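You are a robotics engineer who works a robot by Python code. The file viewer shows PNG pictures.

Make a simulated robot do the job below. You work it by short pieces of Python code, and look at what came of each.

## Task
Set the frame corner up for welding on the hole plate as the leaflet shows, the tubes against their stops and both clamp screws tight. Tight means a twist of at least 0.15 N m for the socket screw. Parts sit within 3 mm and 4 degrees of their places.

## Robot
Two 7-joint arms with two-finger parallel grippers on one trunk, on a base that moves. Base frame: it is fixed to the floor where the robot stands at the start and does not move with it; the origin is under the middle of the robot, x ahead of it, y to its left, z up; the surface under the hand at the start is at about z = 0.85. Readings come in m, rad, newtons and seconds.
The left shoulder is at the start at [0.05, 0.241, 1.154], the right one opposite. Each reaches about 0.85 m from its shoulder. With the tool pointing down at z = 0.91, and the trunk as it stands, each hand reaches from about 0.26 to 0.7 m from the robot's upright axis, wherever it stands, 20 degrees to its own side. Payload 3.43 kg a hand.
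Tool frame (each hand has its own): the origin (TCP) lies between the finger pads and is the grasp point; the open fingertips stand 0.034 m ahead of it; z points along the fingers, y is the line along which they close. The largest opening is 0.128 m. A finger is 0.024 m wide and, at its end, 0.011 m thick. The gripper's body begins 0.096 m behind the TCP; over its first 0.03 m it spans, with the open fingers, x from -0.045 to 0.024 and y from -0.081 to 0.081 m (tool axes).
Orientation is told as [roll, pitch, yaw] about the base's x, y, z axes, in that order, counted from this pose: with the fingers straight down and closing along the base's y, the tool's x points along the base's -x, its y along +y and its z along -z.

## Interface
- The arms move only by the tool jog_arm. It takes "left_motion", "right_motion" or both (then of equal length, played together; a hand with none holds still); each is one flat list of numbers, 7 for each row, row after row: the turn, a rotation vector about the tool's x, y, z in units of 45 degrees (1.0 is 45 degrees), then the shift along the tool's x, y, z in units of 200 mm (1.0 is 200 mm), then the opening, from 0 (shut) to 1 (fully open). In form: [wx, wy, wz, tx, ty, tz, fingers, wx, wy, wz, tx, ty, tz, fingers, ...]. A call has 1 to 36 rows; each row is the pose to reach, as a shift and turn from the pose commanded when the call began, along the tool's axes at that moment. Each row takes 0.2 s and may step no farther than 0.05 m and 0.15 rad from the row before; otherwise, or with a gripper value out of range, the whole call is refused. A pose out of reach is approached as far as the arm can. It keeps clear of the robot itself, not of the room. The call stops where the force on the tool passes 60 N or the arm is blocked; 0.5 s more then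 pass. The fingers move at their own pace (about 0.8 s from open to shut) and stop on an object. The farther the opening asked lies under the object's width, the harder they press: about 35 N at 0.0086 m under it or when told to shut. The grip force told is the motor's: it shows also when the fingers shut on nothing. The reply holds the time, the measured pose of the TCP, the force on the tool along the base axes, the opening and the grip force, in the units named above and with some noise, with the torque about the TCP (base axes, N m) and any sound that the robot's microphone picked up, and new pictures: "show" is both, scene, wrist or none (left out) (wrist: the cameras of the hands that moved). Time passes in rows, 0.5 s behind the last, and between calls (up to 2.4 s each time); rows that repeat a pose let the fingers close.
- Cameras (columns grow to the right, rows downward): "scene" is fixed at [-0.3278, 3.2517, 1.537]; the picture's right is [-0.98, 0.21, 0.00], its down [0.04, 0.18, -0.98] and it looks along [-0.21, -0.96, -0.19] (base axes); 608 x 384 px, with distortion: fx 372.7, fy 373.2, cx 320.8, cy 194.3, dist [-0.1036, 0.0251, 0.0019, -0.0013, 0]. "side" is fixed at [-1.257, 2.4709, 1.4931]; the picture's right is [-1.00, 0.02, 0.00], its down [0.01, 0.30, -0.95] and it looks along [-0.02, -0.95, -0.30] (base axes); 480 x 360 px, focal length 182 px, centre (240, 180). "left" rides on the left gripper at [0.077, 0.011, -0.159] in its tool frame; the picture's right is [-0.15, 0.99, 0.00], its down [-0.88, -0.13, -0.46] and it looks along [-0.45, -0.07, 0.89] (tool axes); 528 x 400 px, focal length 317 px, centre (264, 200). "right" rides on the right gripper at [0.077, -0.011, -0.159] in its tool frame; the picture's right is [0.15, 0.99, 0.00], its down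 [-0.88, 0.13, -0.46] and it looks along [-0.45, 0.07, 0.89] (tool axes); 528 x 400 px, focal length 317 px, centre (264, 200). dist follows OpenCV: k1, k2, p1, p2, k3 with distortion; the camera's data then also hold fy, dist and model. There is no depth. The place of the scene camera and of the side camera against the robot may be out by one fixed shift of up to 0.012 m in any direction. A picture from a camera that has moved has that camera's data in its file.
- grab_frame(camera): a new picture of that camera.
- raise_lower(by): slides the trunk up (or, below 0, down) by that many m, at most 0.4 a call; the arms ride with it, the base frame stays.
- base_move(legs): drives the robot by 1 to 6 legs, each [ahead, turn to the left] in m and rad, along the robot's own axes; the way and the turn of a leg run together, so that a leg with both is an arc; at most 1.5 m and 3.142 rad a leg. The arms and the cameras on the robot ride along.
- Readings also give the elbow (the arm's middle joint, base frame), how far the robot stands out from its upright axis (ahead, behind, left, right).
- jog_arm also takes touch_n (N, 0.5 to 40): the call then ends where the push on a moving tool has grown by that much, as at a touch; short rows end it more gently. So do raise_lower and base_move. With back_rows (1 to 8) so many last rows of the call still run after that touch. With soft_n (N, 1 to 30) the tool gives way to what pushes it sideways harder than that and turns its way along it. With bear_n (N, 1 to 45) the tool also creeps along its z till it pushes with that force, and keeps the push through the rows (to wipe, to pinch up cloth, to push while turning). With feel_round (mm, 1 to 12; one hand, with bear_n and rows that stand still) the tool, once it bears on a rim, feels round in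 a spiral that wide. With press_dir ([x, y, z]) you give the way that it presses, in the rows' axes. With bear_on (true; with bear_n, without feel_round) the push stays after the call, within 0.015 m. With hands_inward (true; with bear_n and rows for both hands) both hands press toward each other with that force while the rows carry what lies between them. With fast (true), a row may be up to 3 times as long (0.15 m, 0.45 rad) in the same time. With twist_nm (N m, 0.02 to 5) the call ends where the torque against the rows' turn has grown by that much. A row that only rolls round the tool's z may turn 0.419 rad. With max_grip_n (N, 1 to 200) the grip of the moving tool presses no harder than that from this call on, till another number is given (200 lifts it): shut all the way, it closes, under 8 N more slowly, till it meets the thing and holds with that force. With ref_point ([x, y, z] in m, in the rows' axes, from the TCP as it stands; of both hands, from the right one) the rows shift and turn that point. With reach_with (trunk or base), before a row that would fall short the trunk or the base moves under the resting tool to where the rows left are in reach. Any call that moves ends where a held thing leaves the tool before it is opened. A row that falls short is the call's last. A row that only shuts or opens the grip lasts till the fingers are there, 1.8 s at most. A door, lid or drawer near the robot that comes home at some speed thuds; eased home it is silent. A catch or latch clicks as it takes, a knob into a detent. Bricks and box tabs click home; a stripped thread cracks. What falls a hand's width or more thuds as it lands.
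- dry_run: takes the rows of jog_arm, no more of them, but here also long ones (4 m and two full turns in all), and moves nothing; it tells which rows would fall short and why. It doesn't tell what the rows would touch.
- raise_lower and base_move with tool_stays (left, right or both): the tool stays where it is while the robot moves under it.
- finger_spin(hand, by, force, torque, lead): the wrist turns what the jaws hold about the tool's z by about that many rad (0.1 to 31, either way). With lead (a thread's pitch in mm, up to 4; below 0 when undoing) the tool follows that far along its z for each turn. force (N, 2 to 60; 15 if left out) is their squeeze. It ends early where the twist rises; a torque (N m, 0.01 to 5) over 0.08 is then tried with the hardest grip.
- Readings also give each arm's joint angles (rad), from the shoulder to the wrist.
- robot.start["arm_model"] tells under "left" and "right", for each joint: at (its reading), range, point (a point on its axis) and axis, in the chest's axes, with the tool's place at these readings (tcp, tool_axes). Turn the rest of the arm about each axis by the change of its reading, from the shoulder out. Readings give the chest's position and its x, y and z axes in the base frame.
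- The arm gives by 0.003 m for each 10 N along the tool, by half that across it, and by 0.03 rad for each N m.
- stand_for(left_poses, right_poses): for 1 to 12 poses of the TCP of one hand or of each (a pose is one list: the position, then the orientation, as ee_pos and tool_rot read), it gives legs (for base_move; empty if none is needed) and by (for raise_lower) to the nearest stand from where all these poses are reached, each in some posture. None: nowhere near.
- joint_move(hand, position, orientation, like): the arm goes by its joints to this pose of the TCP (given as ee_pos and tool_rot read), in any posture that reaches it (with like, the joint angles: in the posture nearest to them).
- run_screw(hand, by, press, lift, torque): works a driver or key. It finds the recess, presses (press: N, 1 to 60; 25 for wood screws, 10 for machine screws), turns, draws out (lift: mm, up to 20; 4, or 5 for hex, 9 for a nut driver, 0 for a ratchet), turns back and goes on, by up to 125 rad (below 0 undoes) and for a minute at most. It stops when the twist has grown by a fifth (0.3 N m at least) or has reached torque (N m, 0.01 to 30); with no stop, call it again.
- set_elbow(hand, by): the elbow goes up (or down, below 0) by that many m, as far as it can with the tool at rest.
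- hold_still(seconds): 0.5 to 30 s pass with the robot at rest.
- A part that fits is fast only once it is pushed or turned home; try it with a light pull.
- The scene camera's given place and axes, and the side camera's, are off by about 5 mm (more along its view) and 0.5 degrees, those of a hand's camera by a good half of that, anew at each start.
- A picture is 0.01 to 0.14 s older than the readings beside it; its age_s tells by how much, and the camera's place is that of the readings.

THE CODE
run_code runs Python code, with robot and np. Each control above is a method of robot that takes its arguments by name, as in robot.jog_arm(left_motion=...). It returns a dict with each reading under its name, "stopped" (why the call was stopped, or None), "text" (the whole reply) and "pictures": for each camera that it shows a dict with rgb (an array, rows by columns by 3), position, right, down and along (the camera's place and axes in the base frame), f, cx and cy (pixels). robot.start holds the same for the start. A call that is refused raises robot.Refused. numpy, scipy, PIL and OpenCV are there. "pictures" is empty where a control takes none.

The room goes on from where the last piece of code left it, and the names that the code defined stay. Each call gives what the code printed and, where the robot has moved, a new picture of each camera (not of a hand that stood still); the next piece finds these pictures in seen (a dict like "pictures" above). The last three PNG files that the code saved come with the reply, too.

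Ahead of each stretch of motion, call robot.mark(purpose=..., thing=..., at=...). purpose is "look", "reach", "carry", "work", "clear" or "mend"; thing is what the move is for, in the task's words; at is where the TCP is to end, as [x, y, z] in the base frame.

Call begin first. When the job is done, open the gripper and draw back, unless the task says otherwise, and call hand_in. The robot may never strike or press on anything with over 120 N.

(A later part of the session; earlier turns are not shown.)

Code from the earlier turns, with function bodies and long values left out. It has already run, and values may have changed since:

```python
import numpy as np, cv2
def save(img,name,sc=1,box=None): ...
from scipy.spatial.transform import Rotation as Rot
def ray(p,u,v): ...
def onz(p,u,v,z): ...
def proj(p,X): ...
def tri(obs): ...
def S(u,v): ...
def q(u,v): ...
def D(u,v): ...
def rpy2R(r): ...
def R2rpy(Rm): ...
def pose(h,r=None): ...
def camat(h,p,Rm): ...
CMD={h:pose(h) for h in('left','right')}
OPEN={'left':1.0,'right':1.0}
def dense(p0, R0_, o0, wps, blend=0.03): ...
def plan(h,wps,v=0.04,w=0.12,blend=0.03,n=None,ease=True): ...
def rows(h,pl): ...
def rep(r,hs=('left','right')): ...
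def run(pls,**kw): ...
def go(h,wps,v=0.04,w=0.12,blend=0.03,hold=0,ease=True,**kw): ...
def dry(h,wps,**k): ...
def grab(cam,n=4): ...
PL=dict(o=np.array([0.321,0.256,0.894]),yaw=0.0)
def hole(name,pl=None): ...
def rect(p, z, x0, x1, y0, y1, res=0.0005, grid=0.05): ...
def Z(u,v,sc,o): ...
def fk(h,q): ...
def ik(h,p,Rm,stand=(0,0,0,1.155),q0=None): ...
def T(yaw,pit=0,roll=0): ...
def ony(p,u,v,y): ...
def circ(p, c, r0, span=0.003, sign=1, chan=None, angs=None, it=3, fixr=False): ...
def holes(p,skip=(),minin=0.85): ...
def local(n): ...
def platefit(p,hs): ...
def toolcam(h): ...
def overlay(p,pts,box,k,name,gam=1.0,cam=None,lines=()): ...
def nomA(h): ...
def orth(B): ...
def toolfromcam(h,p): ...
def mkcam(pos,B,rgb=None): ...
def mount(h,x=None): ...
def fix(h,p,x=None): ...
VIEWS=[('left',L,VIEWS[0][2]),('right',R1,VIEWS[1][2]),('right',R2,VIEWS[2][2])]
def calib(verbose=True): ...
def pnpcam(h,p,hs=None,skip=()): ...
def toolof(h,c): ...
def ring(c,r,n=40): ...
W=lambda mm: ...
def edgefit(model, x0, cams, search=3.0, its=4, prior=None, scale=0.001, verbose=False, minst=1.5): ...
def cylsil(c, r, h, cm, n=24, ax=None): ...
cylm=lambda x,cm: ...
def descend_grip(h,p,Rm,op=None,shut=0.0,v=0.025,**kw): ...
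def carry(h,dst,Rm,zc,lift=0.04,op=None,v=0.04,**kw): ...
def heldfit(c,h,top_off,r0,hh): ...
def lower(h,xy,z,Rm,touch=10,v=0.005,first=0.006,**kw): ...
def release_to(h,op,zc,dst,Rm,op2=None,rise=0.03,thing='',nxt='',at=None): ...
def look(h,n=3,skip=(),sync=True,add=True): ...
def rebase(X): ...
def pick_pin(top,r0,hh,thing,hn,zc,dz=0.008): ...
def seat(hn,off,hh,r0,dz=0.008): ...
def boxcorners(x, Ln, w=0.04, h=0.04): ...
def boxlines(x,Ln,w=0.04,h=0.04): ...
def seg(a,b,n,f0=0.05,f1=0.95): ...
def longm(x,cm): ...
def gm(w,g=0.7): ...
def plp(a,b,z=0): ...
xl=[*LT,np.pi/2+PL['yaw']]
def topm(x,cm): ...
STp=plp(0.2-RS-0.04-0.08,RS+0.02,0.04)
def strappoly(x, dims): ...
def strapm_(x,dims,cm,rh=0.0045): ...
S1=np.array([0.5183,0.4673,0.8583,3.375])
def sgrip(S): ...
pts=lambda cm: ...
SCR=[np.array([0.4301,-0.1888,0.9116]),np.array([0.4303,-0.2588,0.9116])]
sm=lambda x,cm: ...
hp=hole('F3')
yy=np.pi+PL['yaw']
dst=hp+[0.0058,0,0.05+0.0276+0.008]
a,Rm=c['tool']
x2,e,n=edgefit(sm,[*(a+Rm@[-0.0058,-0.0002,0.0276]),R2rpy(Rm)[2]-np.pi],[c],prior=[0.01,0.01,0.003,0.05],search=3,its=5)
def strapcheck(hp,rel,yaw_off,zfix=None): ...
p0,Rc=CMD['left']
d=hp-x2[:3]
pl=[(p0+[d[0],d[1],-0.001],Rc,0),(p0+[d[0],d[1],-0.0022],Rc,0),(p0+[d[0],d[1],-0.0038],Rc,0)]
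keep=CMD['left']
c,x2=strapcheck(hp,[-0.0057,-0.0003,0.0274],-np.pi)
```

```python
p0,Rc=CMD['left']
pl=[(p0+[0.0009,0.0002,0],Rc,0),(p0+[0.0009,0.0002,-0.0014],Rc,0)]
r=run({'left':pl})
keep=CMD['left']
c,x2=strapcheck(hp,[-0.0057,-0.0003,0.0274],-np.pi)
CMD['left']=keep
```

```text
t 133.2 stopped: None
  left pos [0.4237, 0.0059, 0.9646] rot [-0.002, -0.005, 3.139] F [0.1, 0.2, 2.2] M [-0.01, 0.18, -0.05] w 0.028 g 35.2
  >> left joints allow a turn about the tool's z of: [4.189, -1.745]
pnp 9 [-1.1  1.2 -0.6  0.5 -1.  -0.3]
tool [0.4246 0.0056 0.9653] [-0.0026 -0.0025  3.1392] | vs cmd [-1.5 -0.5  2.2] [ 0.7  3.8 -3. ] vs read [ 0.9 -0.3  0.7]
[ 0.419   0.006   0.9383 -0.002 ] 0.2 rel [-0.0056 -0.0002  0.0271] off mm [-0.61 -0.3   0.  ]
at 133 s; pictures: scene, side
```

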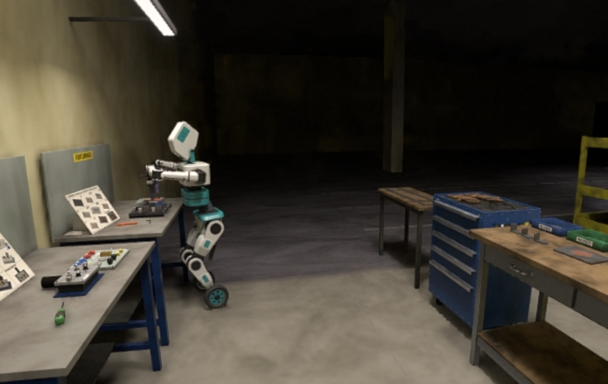

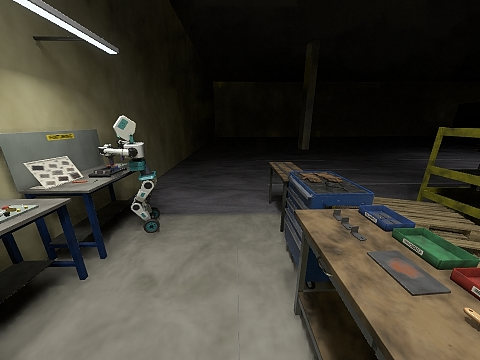

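```python
p0,Rc=CMD['left']
robot.mark(purpose='clear',thing='strap over F3',at=[p0[0],p0[1],p0[2]+0.035])
r=run({'left':[(p0,Rc,W(48)),(p0+[0,0,0.012],Rc,W(48)),(p0+[0,0,0.035],Rc,W(48))]})
c=look('left');AF3=c
xF,e,n=edgefit(sm,[*hole('F3')[:2],0.9383,0],[c],prior=[0.01,0.01,0.0005,0.05],search=3,its=5);print('strap F3 off',((xF[:3]-hole('F3'))*1000).round(2),xF[3])
g=sgrip(S1)
robot.mark(purpose='reach',thing='second strap',at=g.tolist())
p0,Rc=CMD['left']
r=go('left',[(np.array([0.49,0.36,1.01]),T(3.33),W(50)),(g+[0,0,0.07],T(S1[3]),W(50))],blend=0.08)
c=look('left');HS1=c
x1,e,n=edgefit(sm,S1,[c],prior=[0.01,0.01,0.003,0.05],search=4,its=6);print(x1,e,n)
overlay(c,sm(x1,c)[0],(150,30,400,260),4,'a.png',1.2)
```

```text
t 135.1 stopped: None
  left pos [0.4239, 0.0064, 0.9982] rot [-0.003, 0.0, -3.138] F [-0.5, 0.2, 0.0] M [0.02, -0.01, 0.0] w 0.048 g 0.0
  >> left joints allow a turn about the tool's z of: [4.189, -1.745]
pnp 11 [-0.8  0.3 -1.  -0.5 -2.8 -1. ]
tool [0.4239 0.0051 0.9985] [-0.0026  0.0065 -3.1392] | vs cmd [-2.2 -1.   0.4] [ 0.7 -5.2  1.8] vs read [-0.  -1.3  0.3]
strap F3 off [-0.56 -1.15 50.56] -0.004205902603917213
t 138.3 stopped: None
  left pos [0.5082, 0.468, 0.9553] rot [-0.002, 0.0, -2.909] F [-0.3, 0.2, -0.2] M [0.02, 0.0, 0.0] w 0.0501 g 0.0
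  >> left joints allow a turn about the tool's z of: [3.316, -2.618]
tool [0.5096 0.4679 0.9543] [-0.0014  0.0012 -2.9092] | vs cmd [-1.9  2.2  0.5] [ 1.7 -0.8 -1. ] vs read [ 1.4 -0.1 -1. ]
[0.5179 0.468  0.8569 3.3775] 0.10794363232198573 94
at 138 s; pictures: scene, left, side, a.png
```

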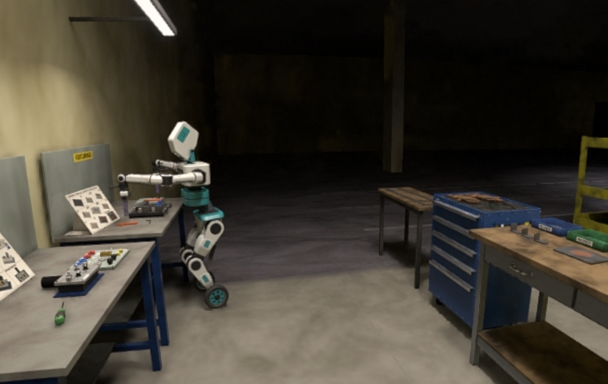

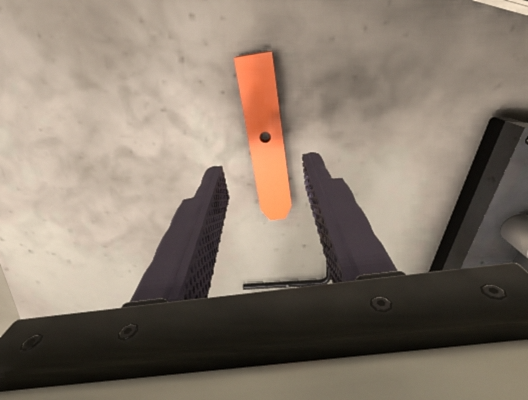

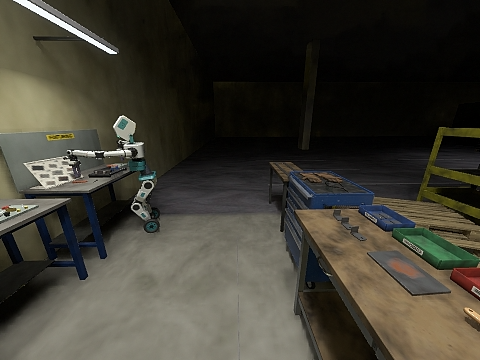

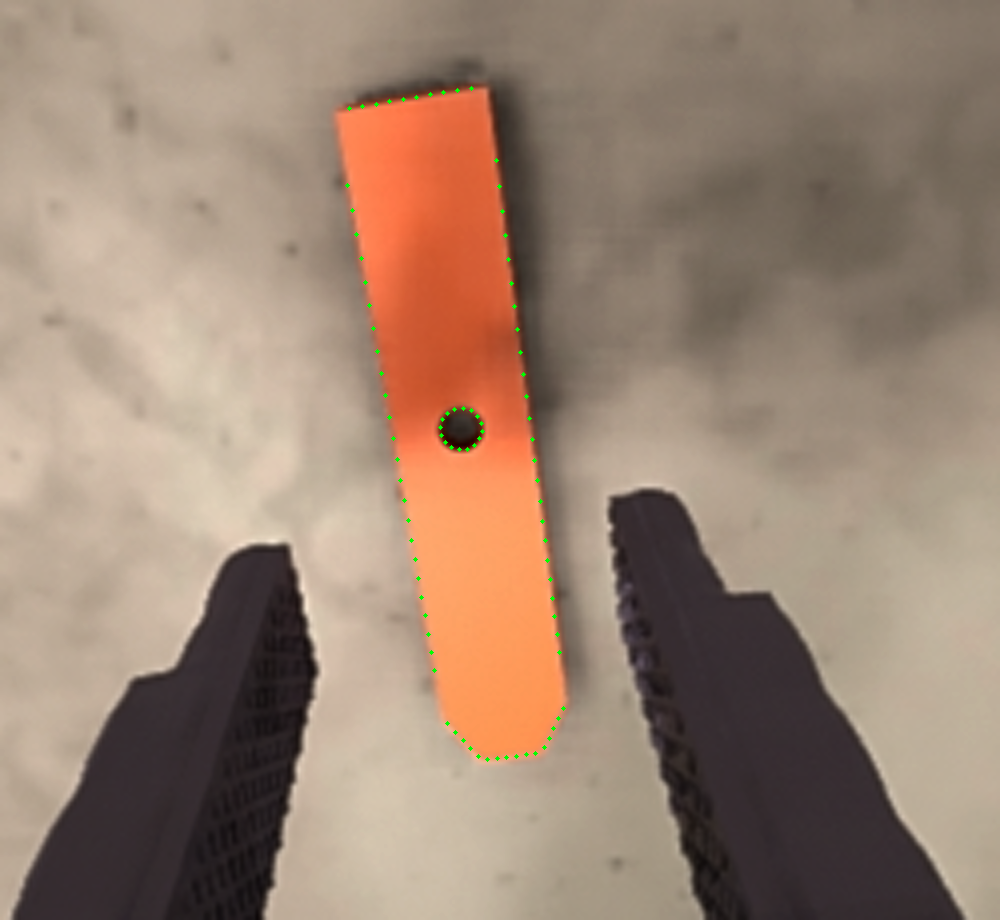

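```python
S1=x1;g=sgrip(S1);g[2]=0.8835
r=descend_grip('left',g,T(S1[3]),W(48),v=0.022)
c=look('left',sync=False);a,Rm=c['tool']
x1,e,n=edgefit(sm,S1,[c],prior=[0.01,0.01,0.003,0.05],search=4,its=6);rel=Rm.T@(x1[:3]-a);print(x1,e,'rel',rel)
assert abs(r['left_width']-0.028)<0.002 and e<0.4 and abs(rel[0]-0.007)<0.004
CMD['left']=(0.5*(CMD['left'][0]+a),CMD['left'][1])
hp=hole('C2');yy=np.pi/2+PL['yaw']
dst=hp+[0,0,0.05+0.006]-T(yy)@rel
robot.mark(purpose='carry',thing='strap to the short tube and heel D2',at=(dst-[0,0,0.006]).tolist())
r=carry('left',dst,T(yy),1.005,lift=0.015)
c,x1=strapcheck(hp,rel,0);HC2=c
overlay(c,sm(x1,c)[0],(0,0,528,300),2.6,'a.png',1.0,lines=boxlines([*STp,PL['yaw']],0.16)[:1]+[ring(hole('D2')+[0,0,0.04],0.015)])
```

```text
t 140.3 stopped: None
  left pos [0.5124, 0.4656, 0.8839] rot [-0.004, 0.001, -2.905] F [1.7, 0.2, 2.3] M [0.06, -0.05, 0.01] w 0.0278 g 35.7
  >> left joints allow a turn about the tool's z of: [3.316, -2.618]
tool [0.5135 0.4657 0.8847] [-0.0034  0.0012 -2.9058] | vs cmd [ 2.4 -0.7  1.2] [ 3.6 -0.4 -0.1] vs read [1.1 0.1 0.8]
[0.5192 0.4672 0.8582 3.3775] 0.10942512581045231 rel [0.0059 0.     0.0266]
t 144.9 stopped: None
  left pos [0.3698, 0.1613, 0.9702] rot [0.001, 0.002, 1.579] F [0.4, 0.3, -3.3] M [-0.02, -0.01, 0.02] w 0.0278 g 34.9
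  >> left joints allow a turn about the tool's z of: [2.618, -3.316]
tool [0.3704 0.16   0.9719] [0.0023 0.0022 1.5771] | vs cmd [ 1.1 -2.   1. ] [-2.2  2.3  4.1] vs read [ 0.6 -1.3  1.7]
[0.3704 0.1543 0.9448 1.5754] 0.11 rel [ 0.0057 -0.0001  0.0271] off mm [ 1.19 -1.91  6.57]
at 145 s; pictures: scene, left, side, a.png
```

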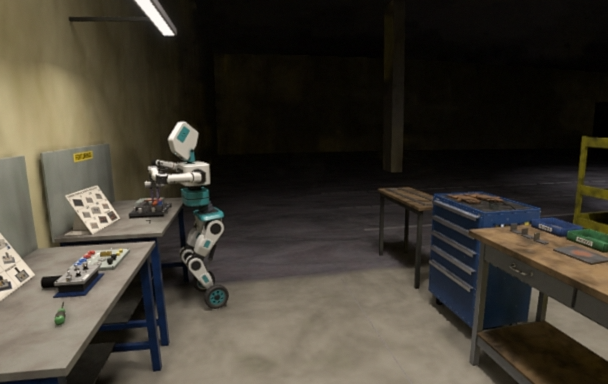

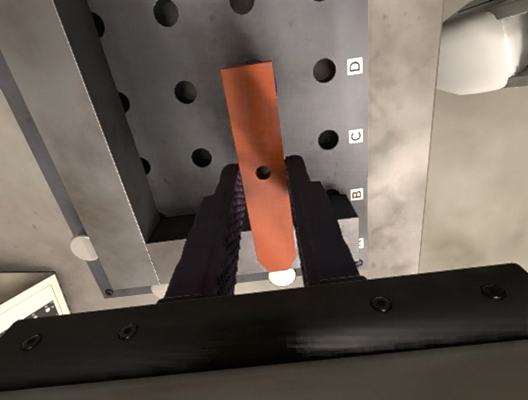

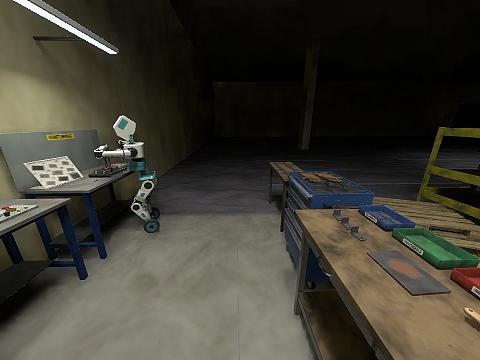

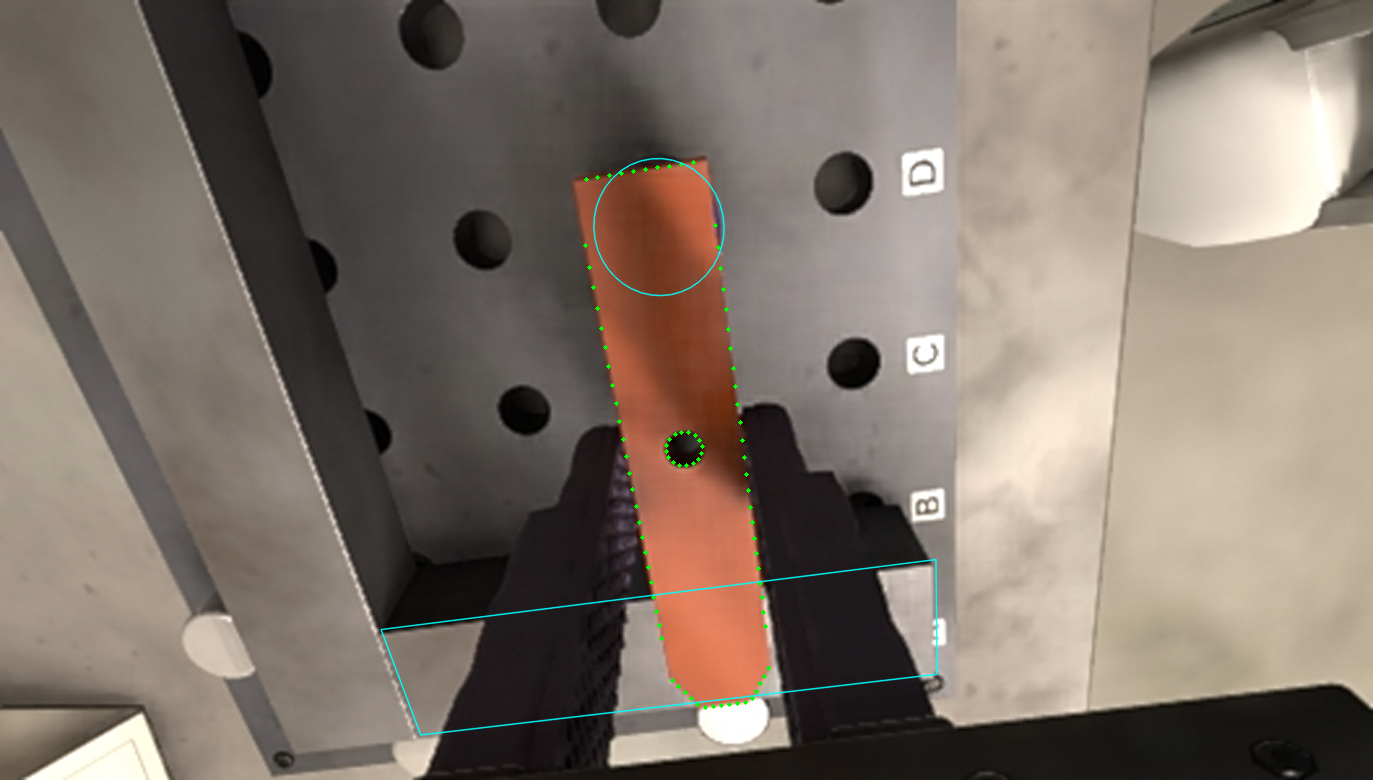

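```python
def look(h,n=3,skip=(),sync=True,add=True):
    g=grab(h,n);c=fix(h,g);hs=holes(c,skip)
    if len(hs)>=3:
        c,d,hs=pnpcam(h,g,hs)
        if add and len(hs)>=5: VIEWS.append((h,g,hs))
        print('pnp',len(hs),(d*1000).round(1))
    a,Rm=toolof(h,c)
    print('tool',a,R2rpy(Rm),'| vs cmd',((a-CMD[h][0])*1000).round(1),(Rot.from_matrix(Rm@CMD[h][1].T).as_rotvec()*1000).round(1),'vs read',((a-pose(h)[0])*1000).round(1))
    if sync:
        e=Rot.from_matrix(Rm@CMD[h][1].T).as_rotvec()
        CMD[h]=(a,Rot.from_rotvec(e*(1 if np.linalg.norm(e)>0.015 else 0.25)).as_matrix()@CMD[h][1])
    c['tool']=(a,Rm);c['raw']=g
    return c
c,x1=strapcheck(hp,rel,0)
p0,Rc=CMD['left'];d=hp+[0,0,0.05]-x1[:3]
pl=[(p0+[d[0]*0.6,d[1]*0.6,-0.002],Rc,0),(p0+[d[0]*0.85,d[1]*0.85,d[2]+0.0018],Rc,0)]
r=run({'left':pl})
c,x1=strapcheck(hp,rel,0)
```

```text
pnp 4 [-0.6 -0.3 -0.5 -1.6  0.5 -0.5]
tool [0.3697 0.1595 0.9713] [0.0028 0.0038 1.5766] | vs cmd [-0.6 -0.6 -0.6] [-3.2  2.2  2.6] vs read [-0.1 -1.8  1.1]
[0.3698 0.1537 0.9441 1.5751] 0.2 rel [ 0.0057 -0.0001  0.0272] off mm [ 0.56 -2.51  5.86]
t 145.6 stopped: None
  left pos [0.3693, 0.1639, 0.9675] rot [0.001, 0.002, 1.579] F [-0.1, -0.8, -3.8] M [0.0, 0.02, -0.01] w 0.0278 g 35.1
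  >> left joints allow a turn about the tool's z of: [2.618, -3.316]
pnp 4 [-1.1  0.3 -0.6 -0.8  0.3  1.2]
tool [0.3698 0.1626 0.9675] [0.0026 0.0037 1.5769] | vs cmd [0.5 1.  0.3] [-2.3  1.4  2.2] vs read [ 0.5 -1.3  0. ]
[0.3698 0.1568 0.9404 1.5756] 0.17 rel [ 0.0057 -0.0001  0.0271] off mm [0.59 0.63 2.16]
at 146 s; pictures: scene, left, side
```

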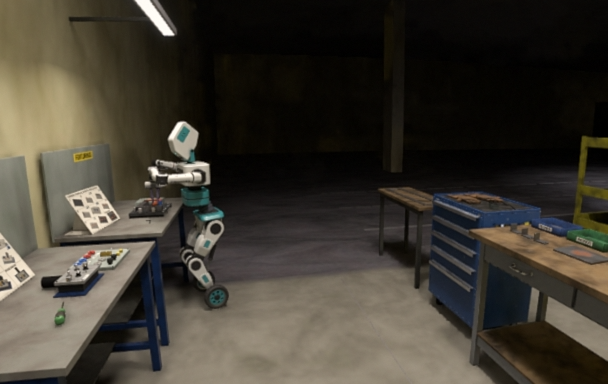

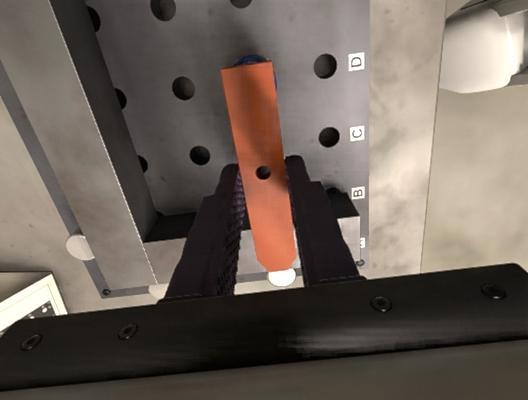

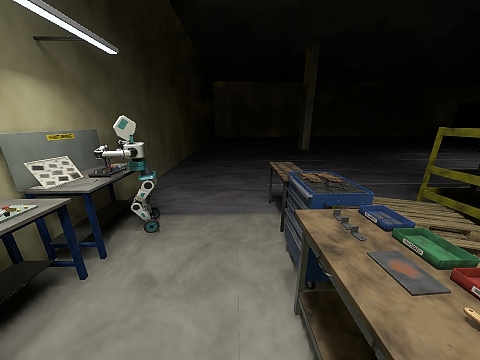

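```python
p0,Rc=CMD['left'];d=hp+[0,0,0.05]-x1[:3]
pl=[(p0+[d[0]*0.8,d[1]*0.7,-0.0018],Rc,0),(p0+[d[0]*0.8,d[1]*0.7,-0.0042],Rc,0)]
r=run({'left':pl})
keep=CMD['left']
c,x1=strapcheck(hp,rel,0)
CMD['left']=keep
```

```text
t 146.2 stopped: None
  left pos [0.3697, 0.161, 0.9642] rot [-0.002, -0.001, 1.578] F [-0.5, 0.1, 4.4] M [0.07, -0.11, -0.02] w 0.0278 g 35.0
  >> left joints allow a turn about the tool's z of: [2.618, -3.316]
pnp 4 [ 0.5 -0.8 -0.3 -1.9 -0.2 -1.1]
tool [0.3686 0.1617 0.9646] [-0.0017  0.0023  1.5771] | vs cmd [-0.7 -0.4  1.3] [-0.4 -3.2  1.8] vs read [-1.1  0.7  0.4]
[0.3688 0.156  0.9379 1.576 ] 0.15 rel [ 0.0057 -0.0001  0.0267] off mm [-0.46 -0.2  -0.35]
at 146 s; pictures: scene, side
```

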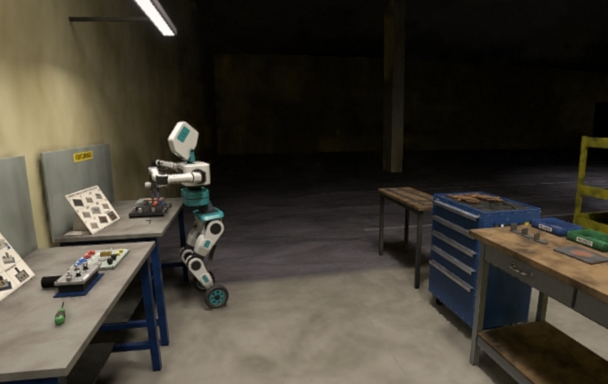

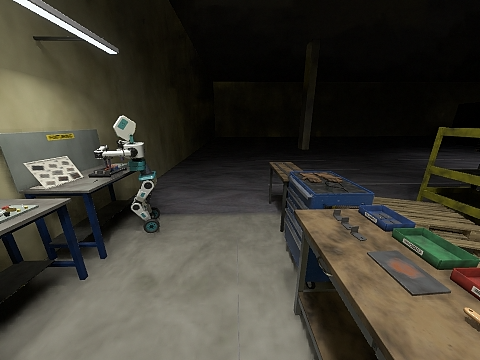

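```python
p0,Rc=CMD['left']
WP=np.array([0.40,0.385,0.99]);WR=rpy2R([-0.85,0,0.0])
cw=camat('left',WP,WR);print(cw['position'],proj(cw,[hole('C2')+[0,0,z] for z in(0,0.05,0.12)]+[hole('F3')+[0,0,z] for z in(0,0.05,0.12)]))
dry('left',[(p0+[0,0,0.05],Rc,W(48)),(WP,WR,W(48))])
```

```text
[0.3232 0.5118 1.0873] [[199.644   92.4524]
 [161.538  102.0843]
 [ 97.3249 118.315 ]
 [159.8489 123.4984]
 [129.7312 132.2768]
 [ 81.4713 146.3431]]
17 every row is in reach
at 146 s; pictures: scene, side
```

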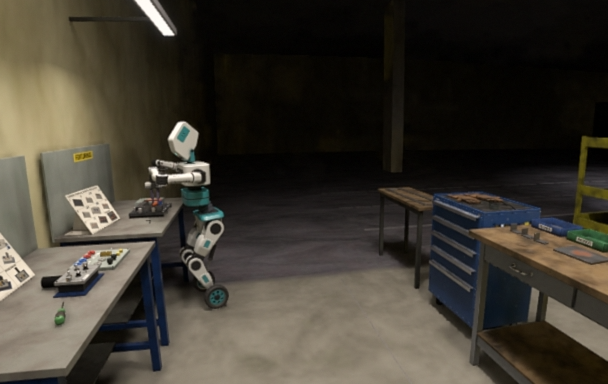

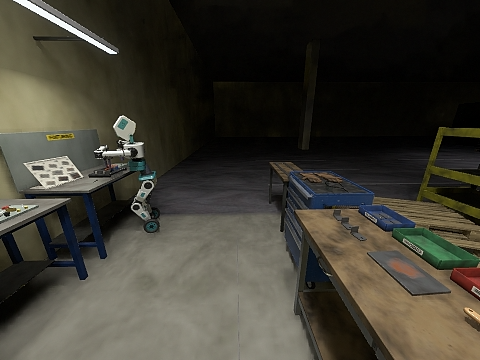

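```python
robot.mark(purpose='clear',thing='strap over C2',at=WP.tolist())
pl=[(p0,Rc,W(48)),(p0+[0,0,0.012],Rc,W(48)),(p0+[0,0,0.035],Rc,W(48))]
CMD['left']=(pl[-1][0],Rc);OPEN['left']=W(48)
pl+=plan('left',[(p0+[0,0.02,0.055],Rc,W(48)),(WP,WR,W(48))],blend=0.04)
CMD['left']=(p0,Rc)
r=run({'left':pl})
c=look('left',6);LW=c
xs_=[]
for hn,ang in(('C2',np.pi/2),('F3',0)):
    x,e,n=edgefit(sm,[*hole(hn)[:2],0.9383,ang],[c],prior=[0.003,0.003,0.0002,0.05],search=2,its=4);print(hn,((x[:3]-hole(hn))*1000).round(2),x[3],e);xs_.append(x)
overlay(c,np.vstack([sm(x,c)[0] for x in xs_]),(60,20,300,220),5,'a.png',0.9)
c=look('right');HSC=c
x,e,n=edgefit(cylm,list(SCR[1])+[0.0065,0.008],[c],prior=[0.003,0.003,0.0003,0.0002,0.0003]);print(x,e)
overlay(c,cylm(x,c)[0],(200,110,380,200),7,'b.png',0.7)
```

```text
t 151.4 stopped: None
  left pos [0.4003, 0.3857, 0.9891] rot [-0.851, 0.0, -0.001] F [0.3, -0.5, 0.0] M [-0.04, 0.02, 0.0] w 0.0477 g 0.1
  >> left joints allow a turn about the tool's z of: [0.0, -6.283]
pnp 5 [ 0.   0.1 -0.3 -0.6  1.9  1.1]
tool [0.3989 0.3873 0.9879] [-0.8499  0.0033  0.0005] | vs cmd [-1.1  2.3 -2.1] [0.1 3.3 0.5] vs read [-1.4  1.6 -1.2]
C2 [-1.5   6.77 53.06] 1.5779775457603824 0.09917696307639802
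F3 [-1.17 -1.08 49.34] -0.0034692292711791645 0.0956258820864351
tool [ 0.4347 -0.2561  0.9875] [ 0.0012 -0.0023  0.0028] | vs cmd [4.4 2.7 0.9] [ 1.2 -2.3  2.8] vs read [ 0.4  0.6 -1.8]
[ 0.4311 -0.2581  0.9116  0.0062  0.01  ] 0.10334415019040818
at 151 s; pictures: scene, left, side, a.png, b.png
```

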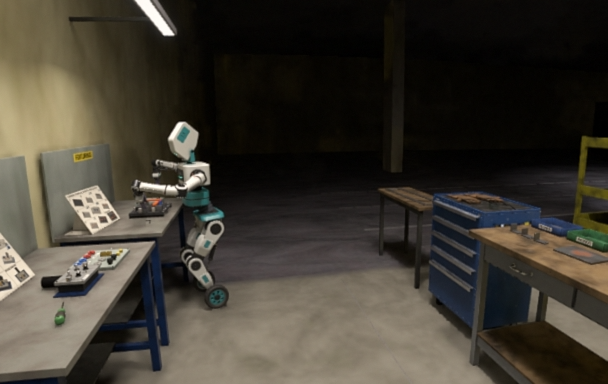

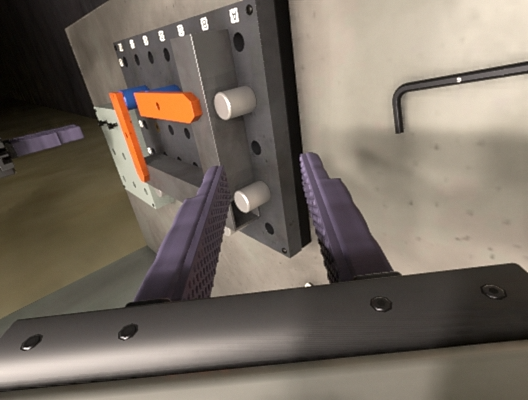

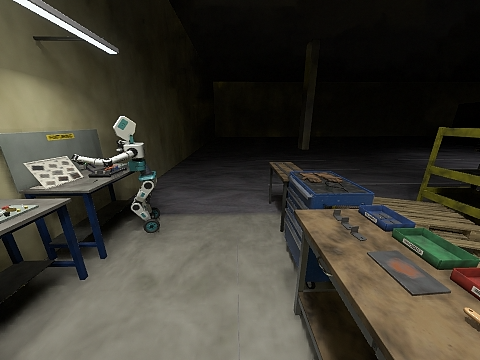

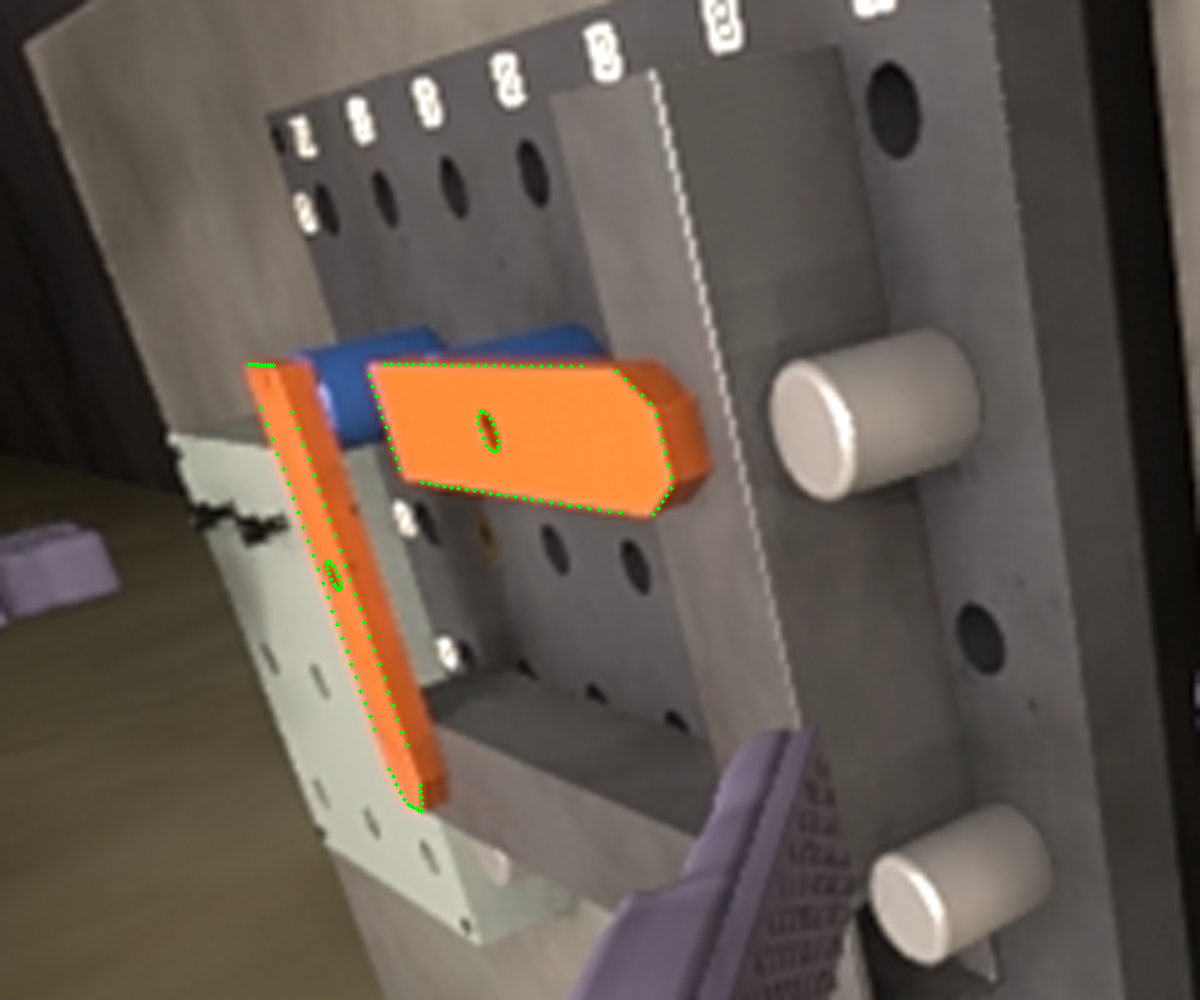

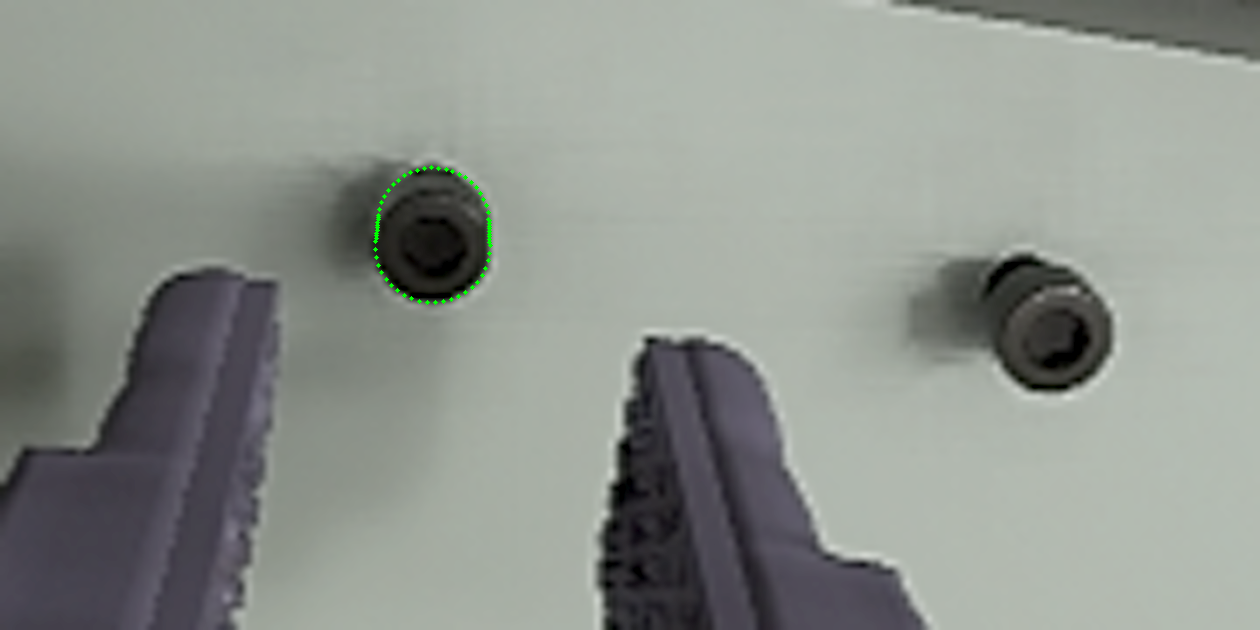

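```python
def headfit(c,x0,fixz=True):
    # top rim of the head: far half of the silhouette and the sides
    def m(x,cm):
        d=x[:2]-cm['position'][:2];a0=np.arctan2(d[1],d[0]);A=a0+np.linspace(-1.75,1.75,40)
        return np.array([x[0],x[1],x[2]-0.0004])+x[3]*np.stack([np.cos(A),np.sin(A),0*A],1),np.stack([-np.sin(A),np.cos(A),0*A],1)
    x,e,n=edgefit(lambda y,cm:m(np.array([y[0],y[1],x0[2],y[2]]),cm),[x0[0],x0[1],0.0064],[c],prior=[0.003,0.003,0.00003],search=3)
    x=np.array([x[0],x[1],x0[2],x[2]])
    return x,m(x,c)[0],e
x,pts_,e=headfit(HSC,SCR[1]);print(x,e)
g=np.array([x[0],x[1],0.9036+0.0007+0.0336])
robot.mark(purpose='reach',thing='clamp screw',at=g.tolist())
p0,Rc=CMD['right']
r=go('right',[(np.array([g[0],g[1],p0[2]-0.02]),T(0),W(26)),(g,T(0),W(24))],v=0.02,blend=0.02)
c=look('right');a,Rm=c['tool']
x,pts_,e=headfit(c,[g[0],g[1],SCR[1][2]]);print(x,e,'rel',(x[:3]-a)*1000)
overlay(c,pts_,(200,120,330,230),9,'a.png',0.7)
```

```text
[ 0.4309 -0.2583  0.9116  0.0064] 0.09838335799787291
t 152.6 stopped: None
  right pos [0.4308, -0.2593, 0.9392] rot [0.001, -0.002, 0.004] F [-0.3, -0.6, 0.0] M [-0.01, 0.01, 0.01] w 0.0248 g 0.0
  >> right joints allow a turn about the tool's z of: [5.061, -0.873]
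tool [ 0.4311 -0.2598  0.9374] [ 0.0009 -0.0016  0.0034] | vs cmd [ 0.2 -1.5 -0.5] [ 0.9 -1.6  3.4] vs read [ 0.3 -0.5 -1.8]
[ 0.4306 -0.2583  0.9116  0.0064] 0.09191689129378078 rel [ -0.5524   1.5035 -25.8323]
at 153 s; pictures: scene, right, side, a.png
```

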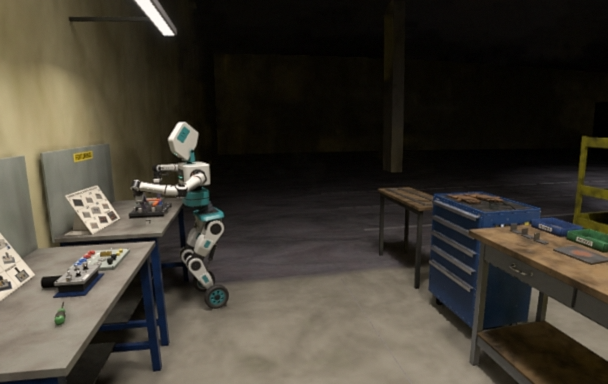

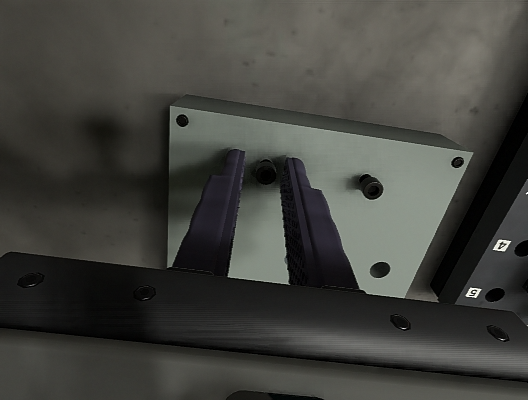

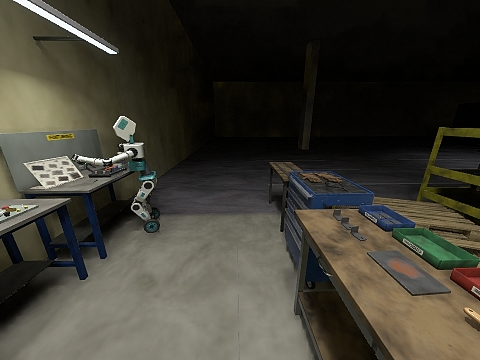

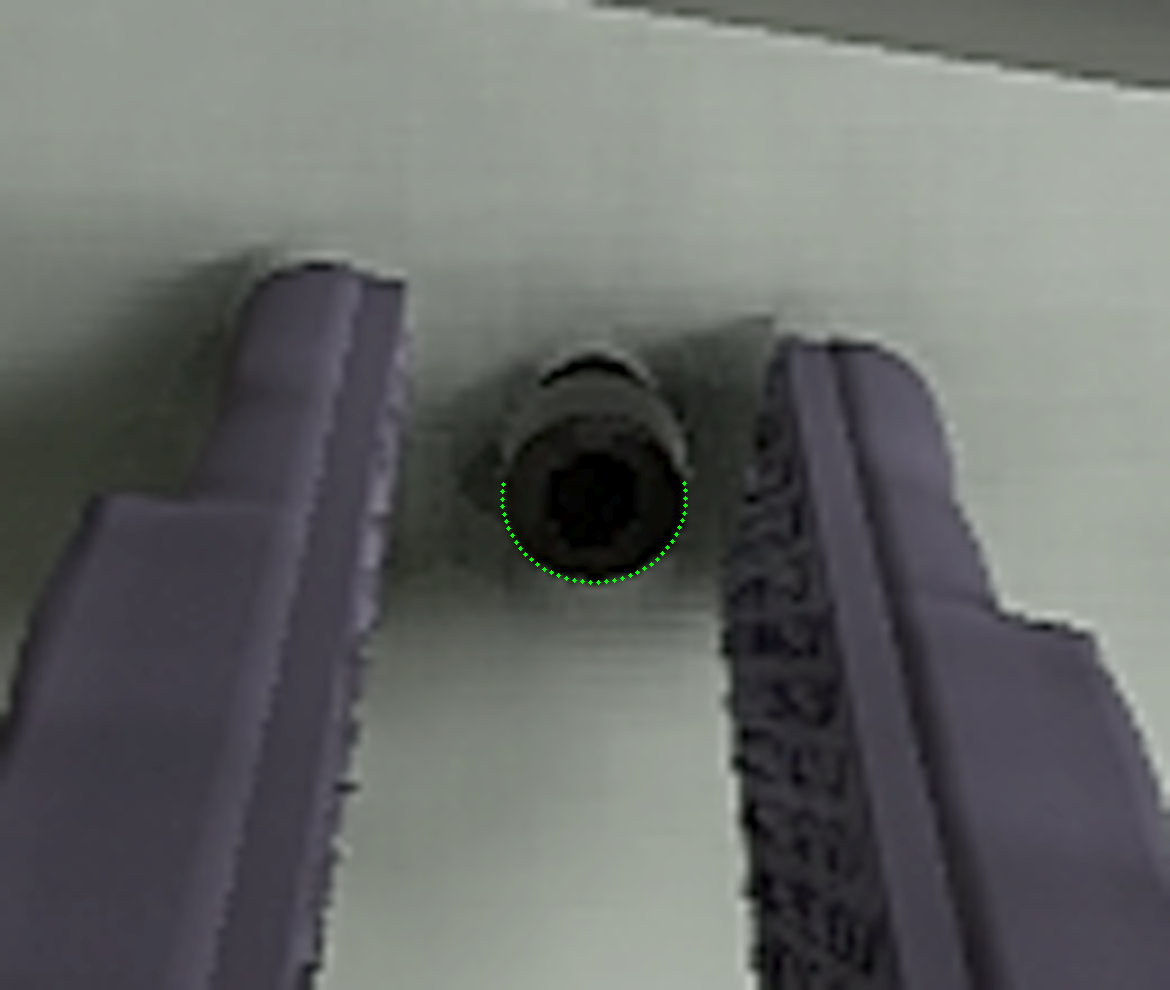

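```python
p0,Rc=CMD['right']
p1=p0+[-0.0004,0.0012,0.0003]
r=run({'right':[(p1,Rc,W(20)),(p1,Rc,0)]})
c=look('right',sync=False);a,Rm=c['tool']
x,pts_,e=headfit(c,[a[0],a[1],SCR[1][2]]);print(x,e,'rel',(x[:3]-a)*1000)
overlay(c,pts_,(200,120,330,230),6,'b.png',0.7)
assert 0.009<r['right_width']<0.0145
hp=hole('F3')
robot.mark(purpose='carry',thing='clamp screw to the strap at F3',at=(hp+[0,0,0.089]).tolist())
r=carry('right',hp+[0,0,0.05+0.089+0.008],T(0),1.06,lift=0.052)
c=look('right',4);HV=c;a,Rm=c['tool']
cl=look('left',6,sync=False,add=False)
ax=[a+Rm@[0,0,z] for z in(0.026,0.089)]
overlay(c,[],(190,90,340,220),8,'a.png',0.7,lines=[np.array(ax),ring(ax[0],0.0064),ring(ax[1],0.004),ring(hp+[0,0,0.05],0.0045)])
overlay(cl,[],(40,90,160,170),10,'c.png',0.7,lines=[np.array(ax),ring(hp+[0,0,0.05],0.0045)])
```

```text
t 153.8 stopped: None
  right pos [0.4308, -0.2594, 0.9397] rot [0.0, -0.005, -0.005] F [0.2, 0.1, 2.3] M [-0.04, -0.02, -0.04] w 0.0117 g 35.1
  >> right joints allow a turn about the tool's z of: [5.061, -0.873]
tool [ 0.429  -0.2604  0.939 ] [-0.0003 -0.0022 -0.0044] | vs cmd [-1.7 -1.8  1.2] [-0.5 -1.8 -5.2] vs read [-1.8 -1.  -0.7]
[ 0.4296 -0.2605  0.9116  0.0064] 0.10740689311673932 rel [  0.6048  -0.0882 -27.3682]
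t 156.9 stopped: None
  right pos [0.4165, 0.0057, 1.0377] rot [0.001, -0.003, -0.005] F [-0.4, -0.5, -0.8] M [-0.01, -0.02, -0.01] w 0.0117 g 35.5
  >> right joints allow a turn about the tool's z of: [4.887, -1.571]
pnp 11 [ 0.1  0.7 -0.7  0.5 -0.7  0.6]
tool [0.4168 0.0055 1.037 ] [ 0.0017 -0.0006 -0.0049] | vs cmd [-2.8 -0.8  1.7] [ 1.7 -0.6 -4.9] vs read [ 0.3 -0.2 -0.7]
pnp 5 [ 0.3  1.1 -1.   0.1  1.2 -1.2]
tool [0.3992 0.3872 0.9885] [-0.8459  0.0028 -0.0004] | vs cmd [ 0.3 -0.   0.6] [ 4.1  2.  -0.5] vs read [-0.9  1.5 -0.7]
at 157 s; pictures: scene, right, side, b.png, a.png, c.png
```

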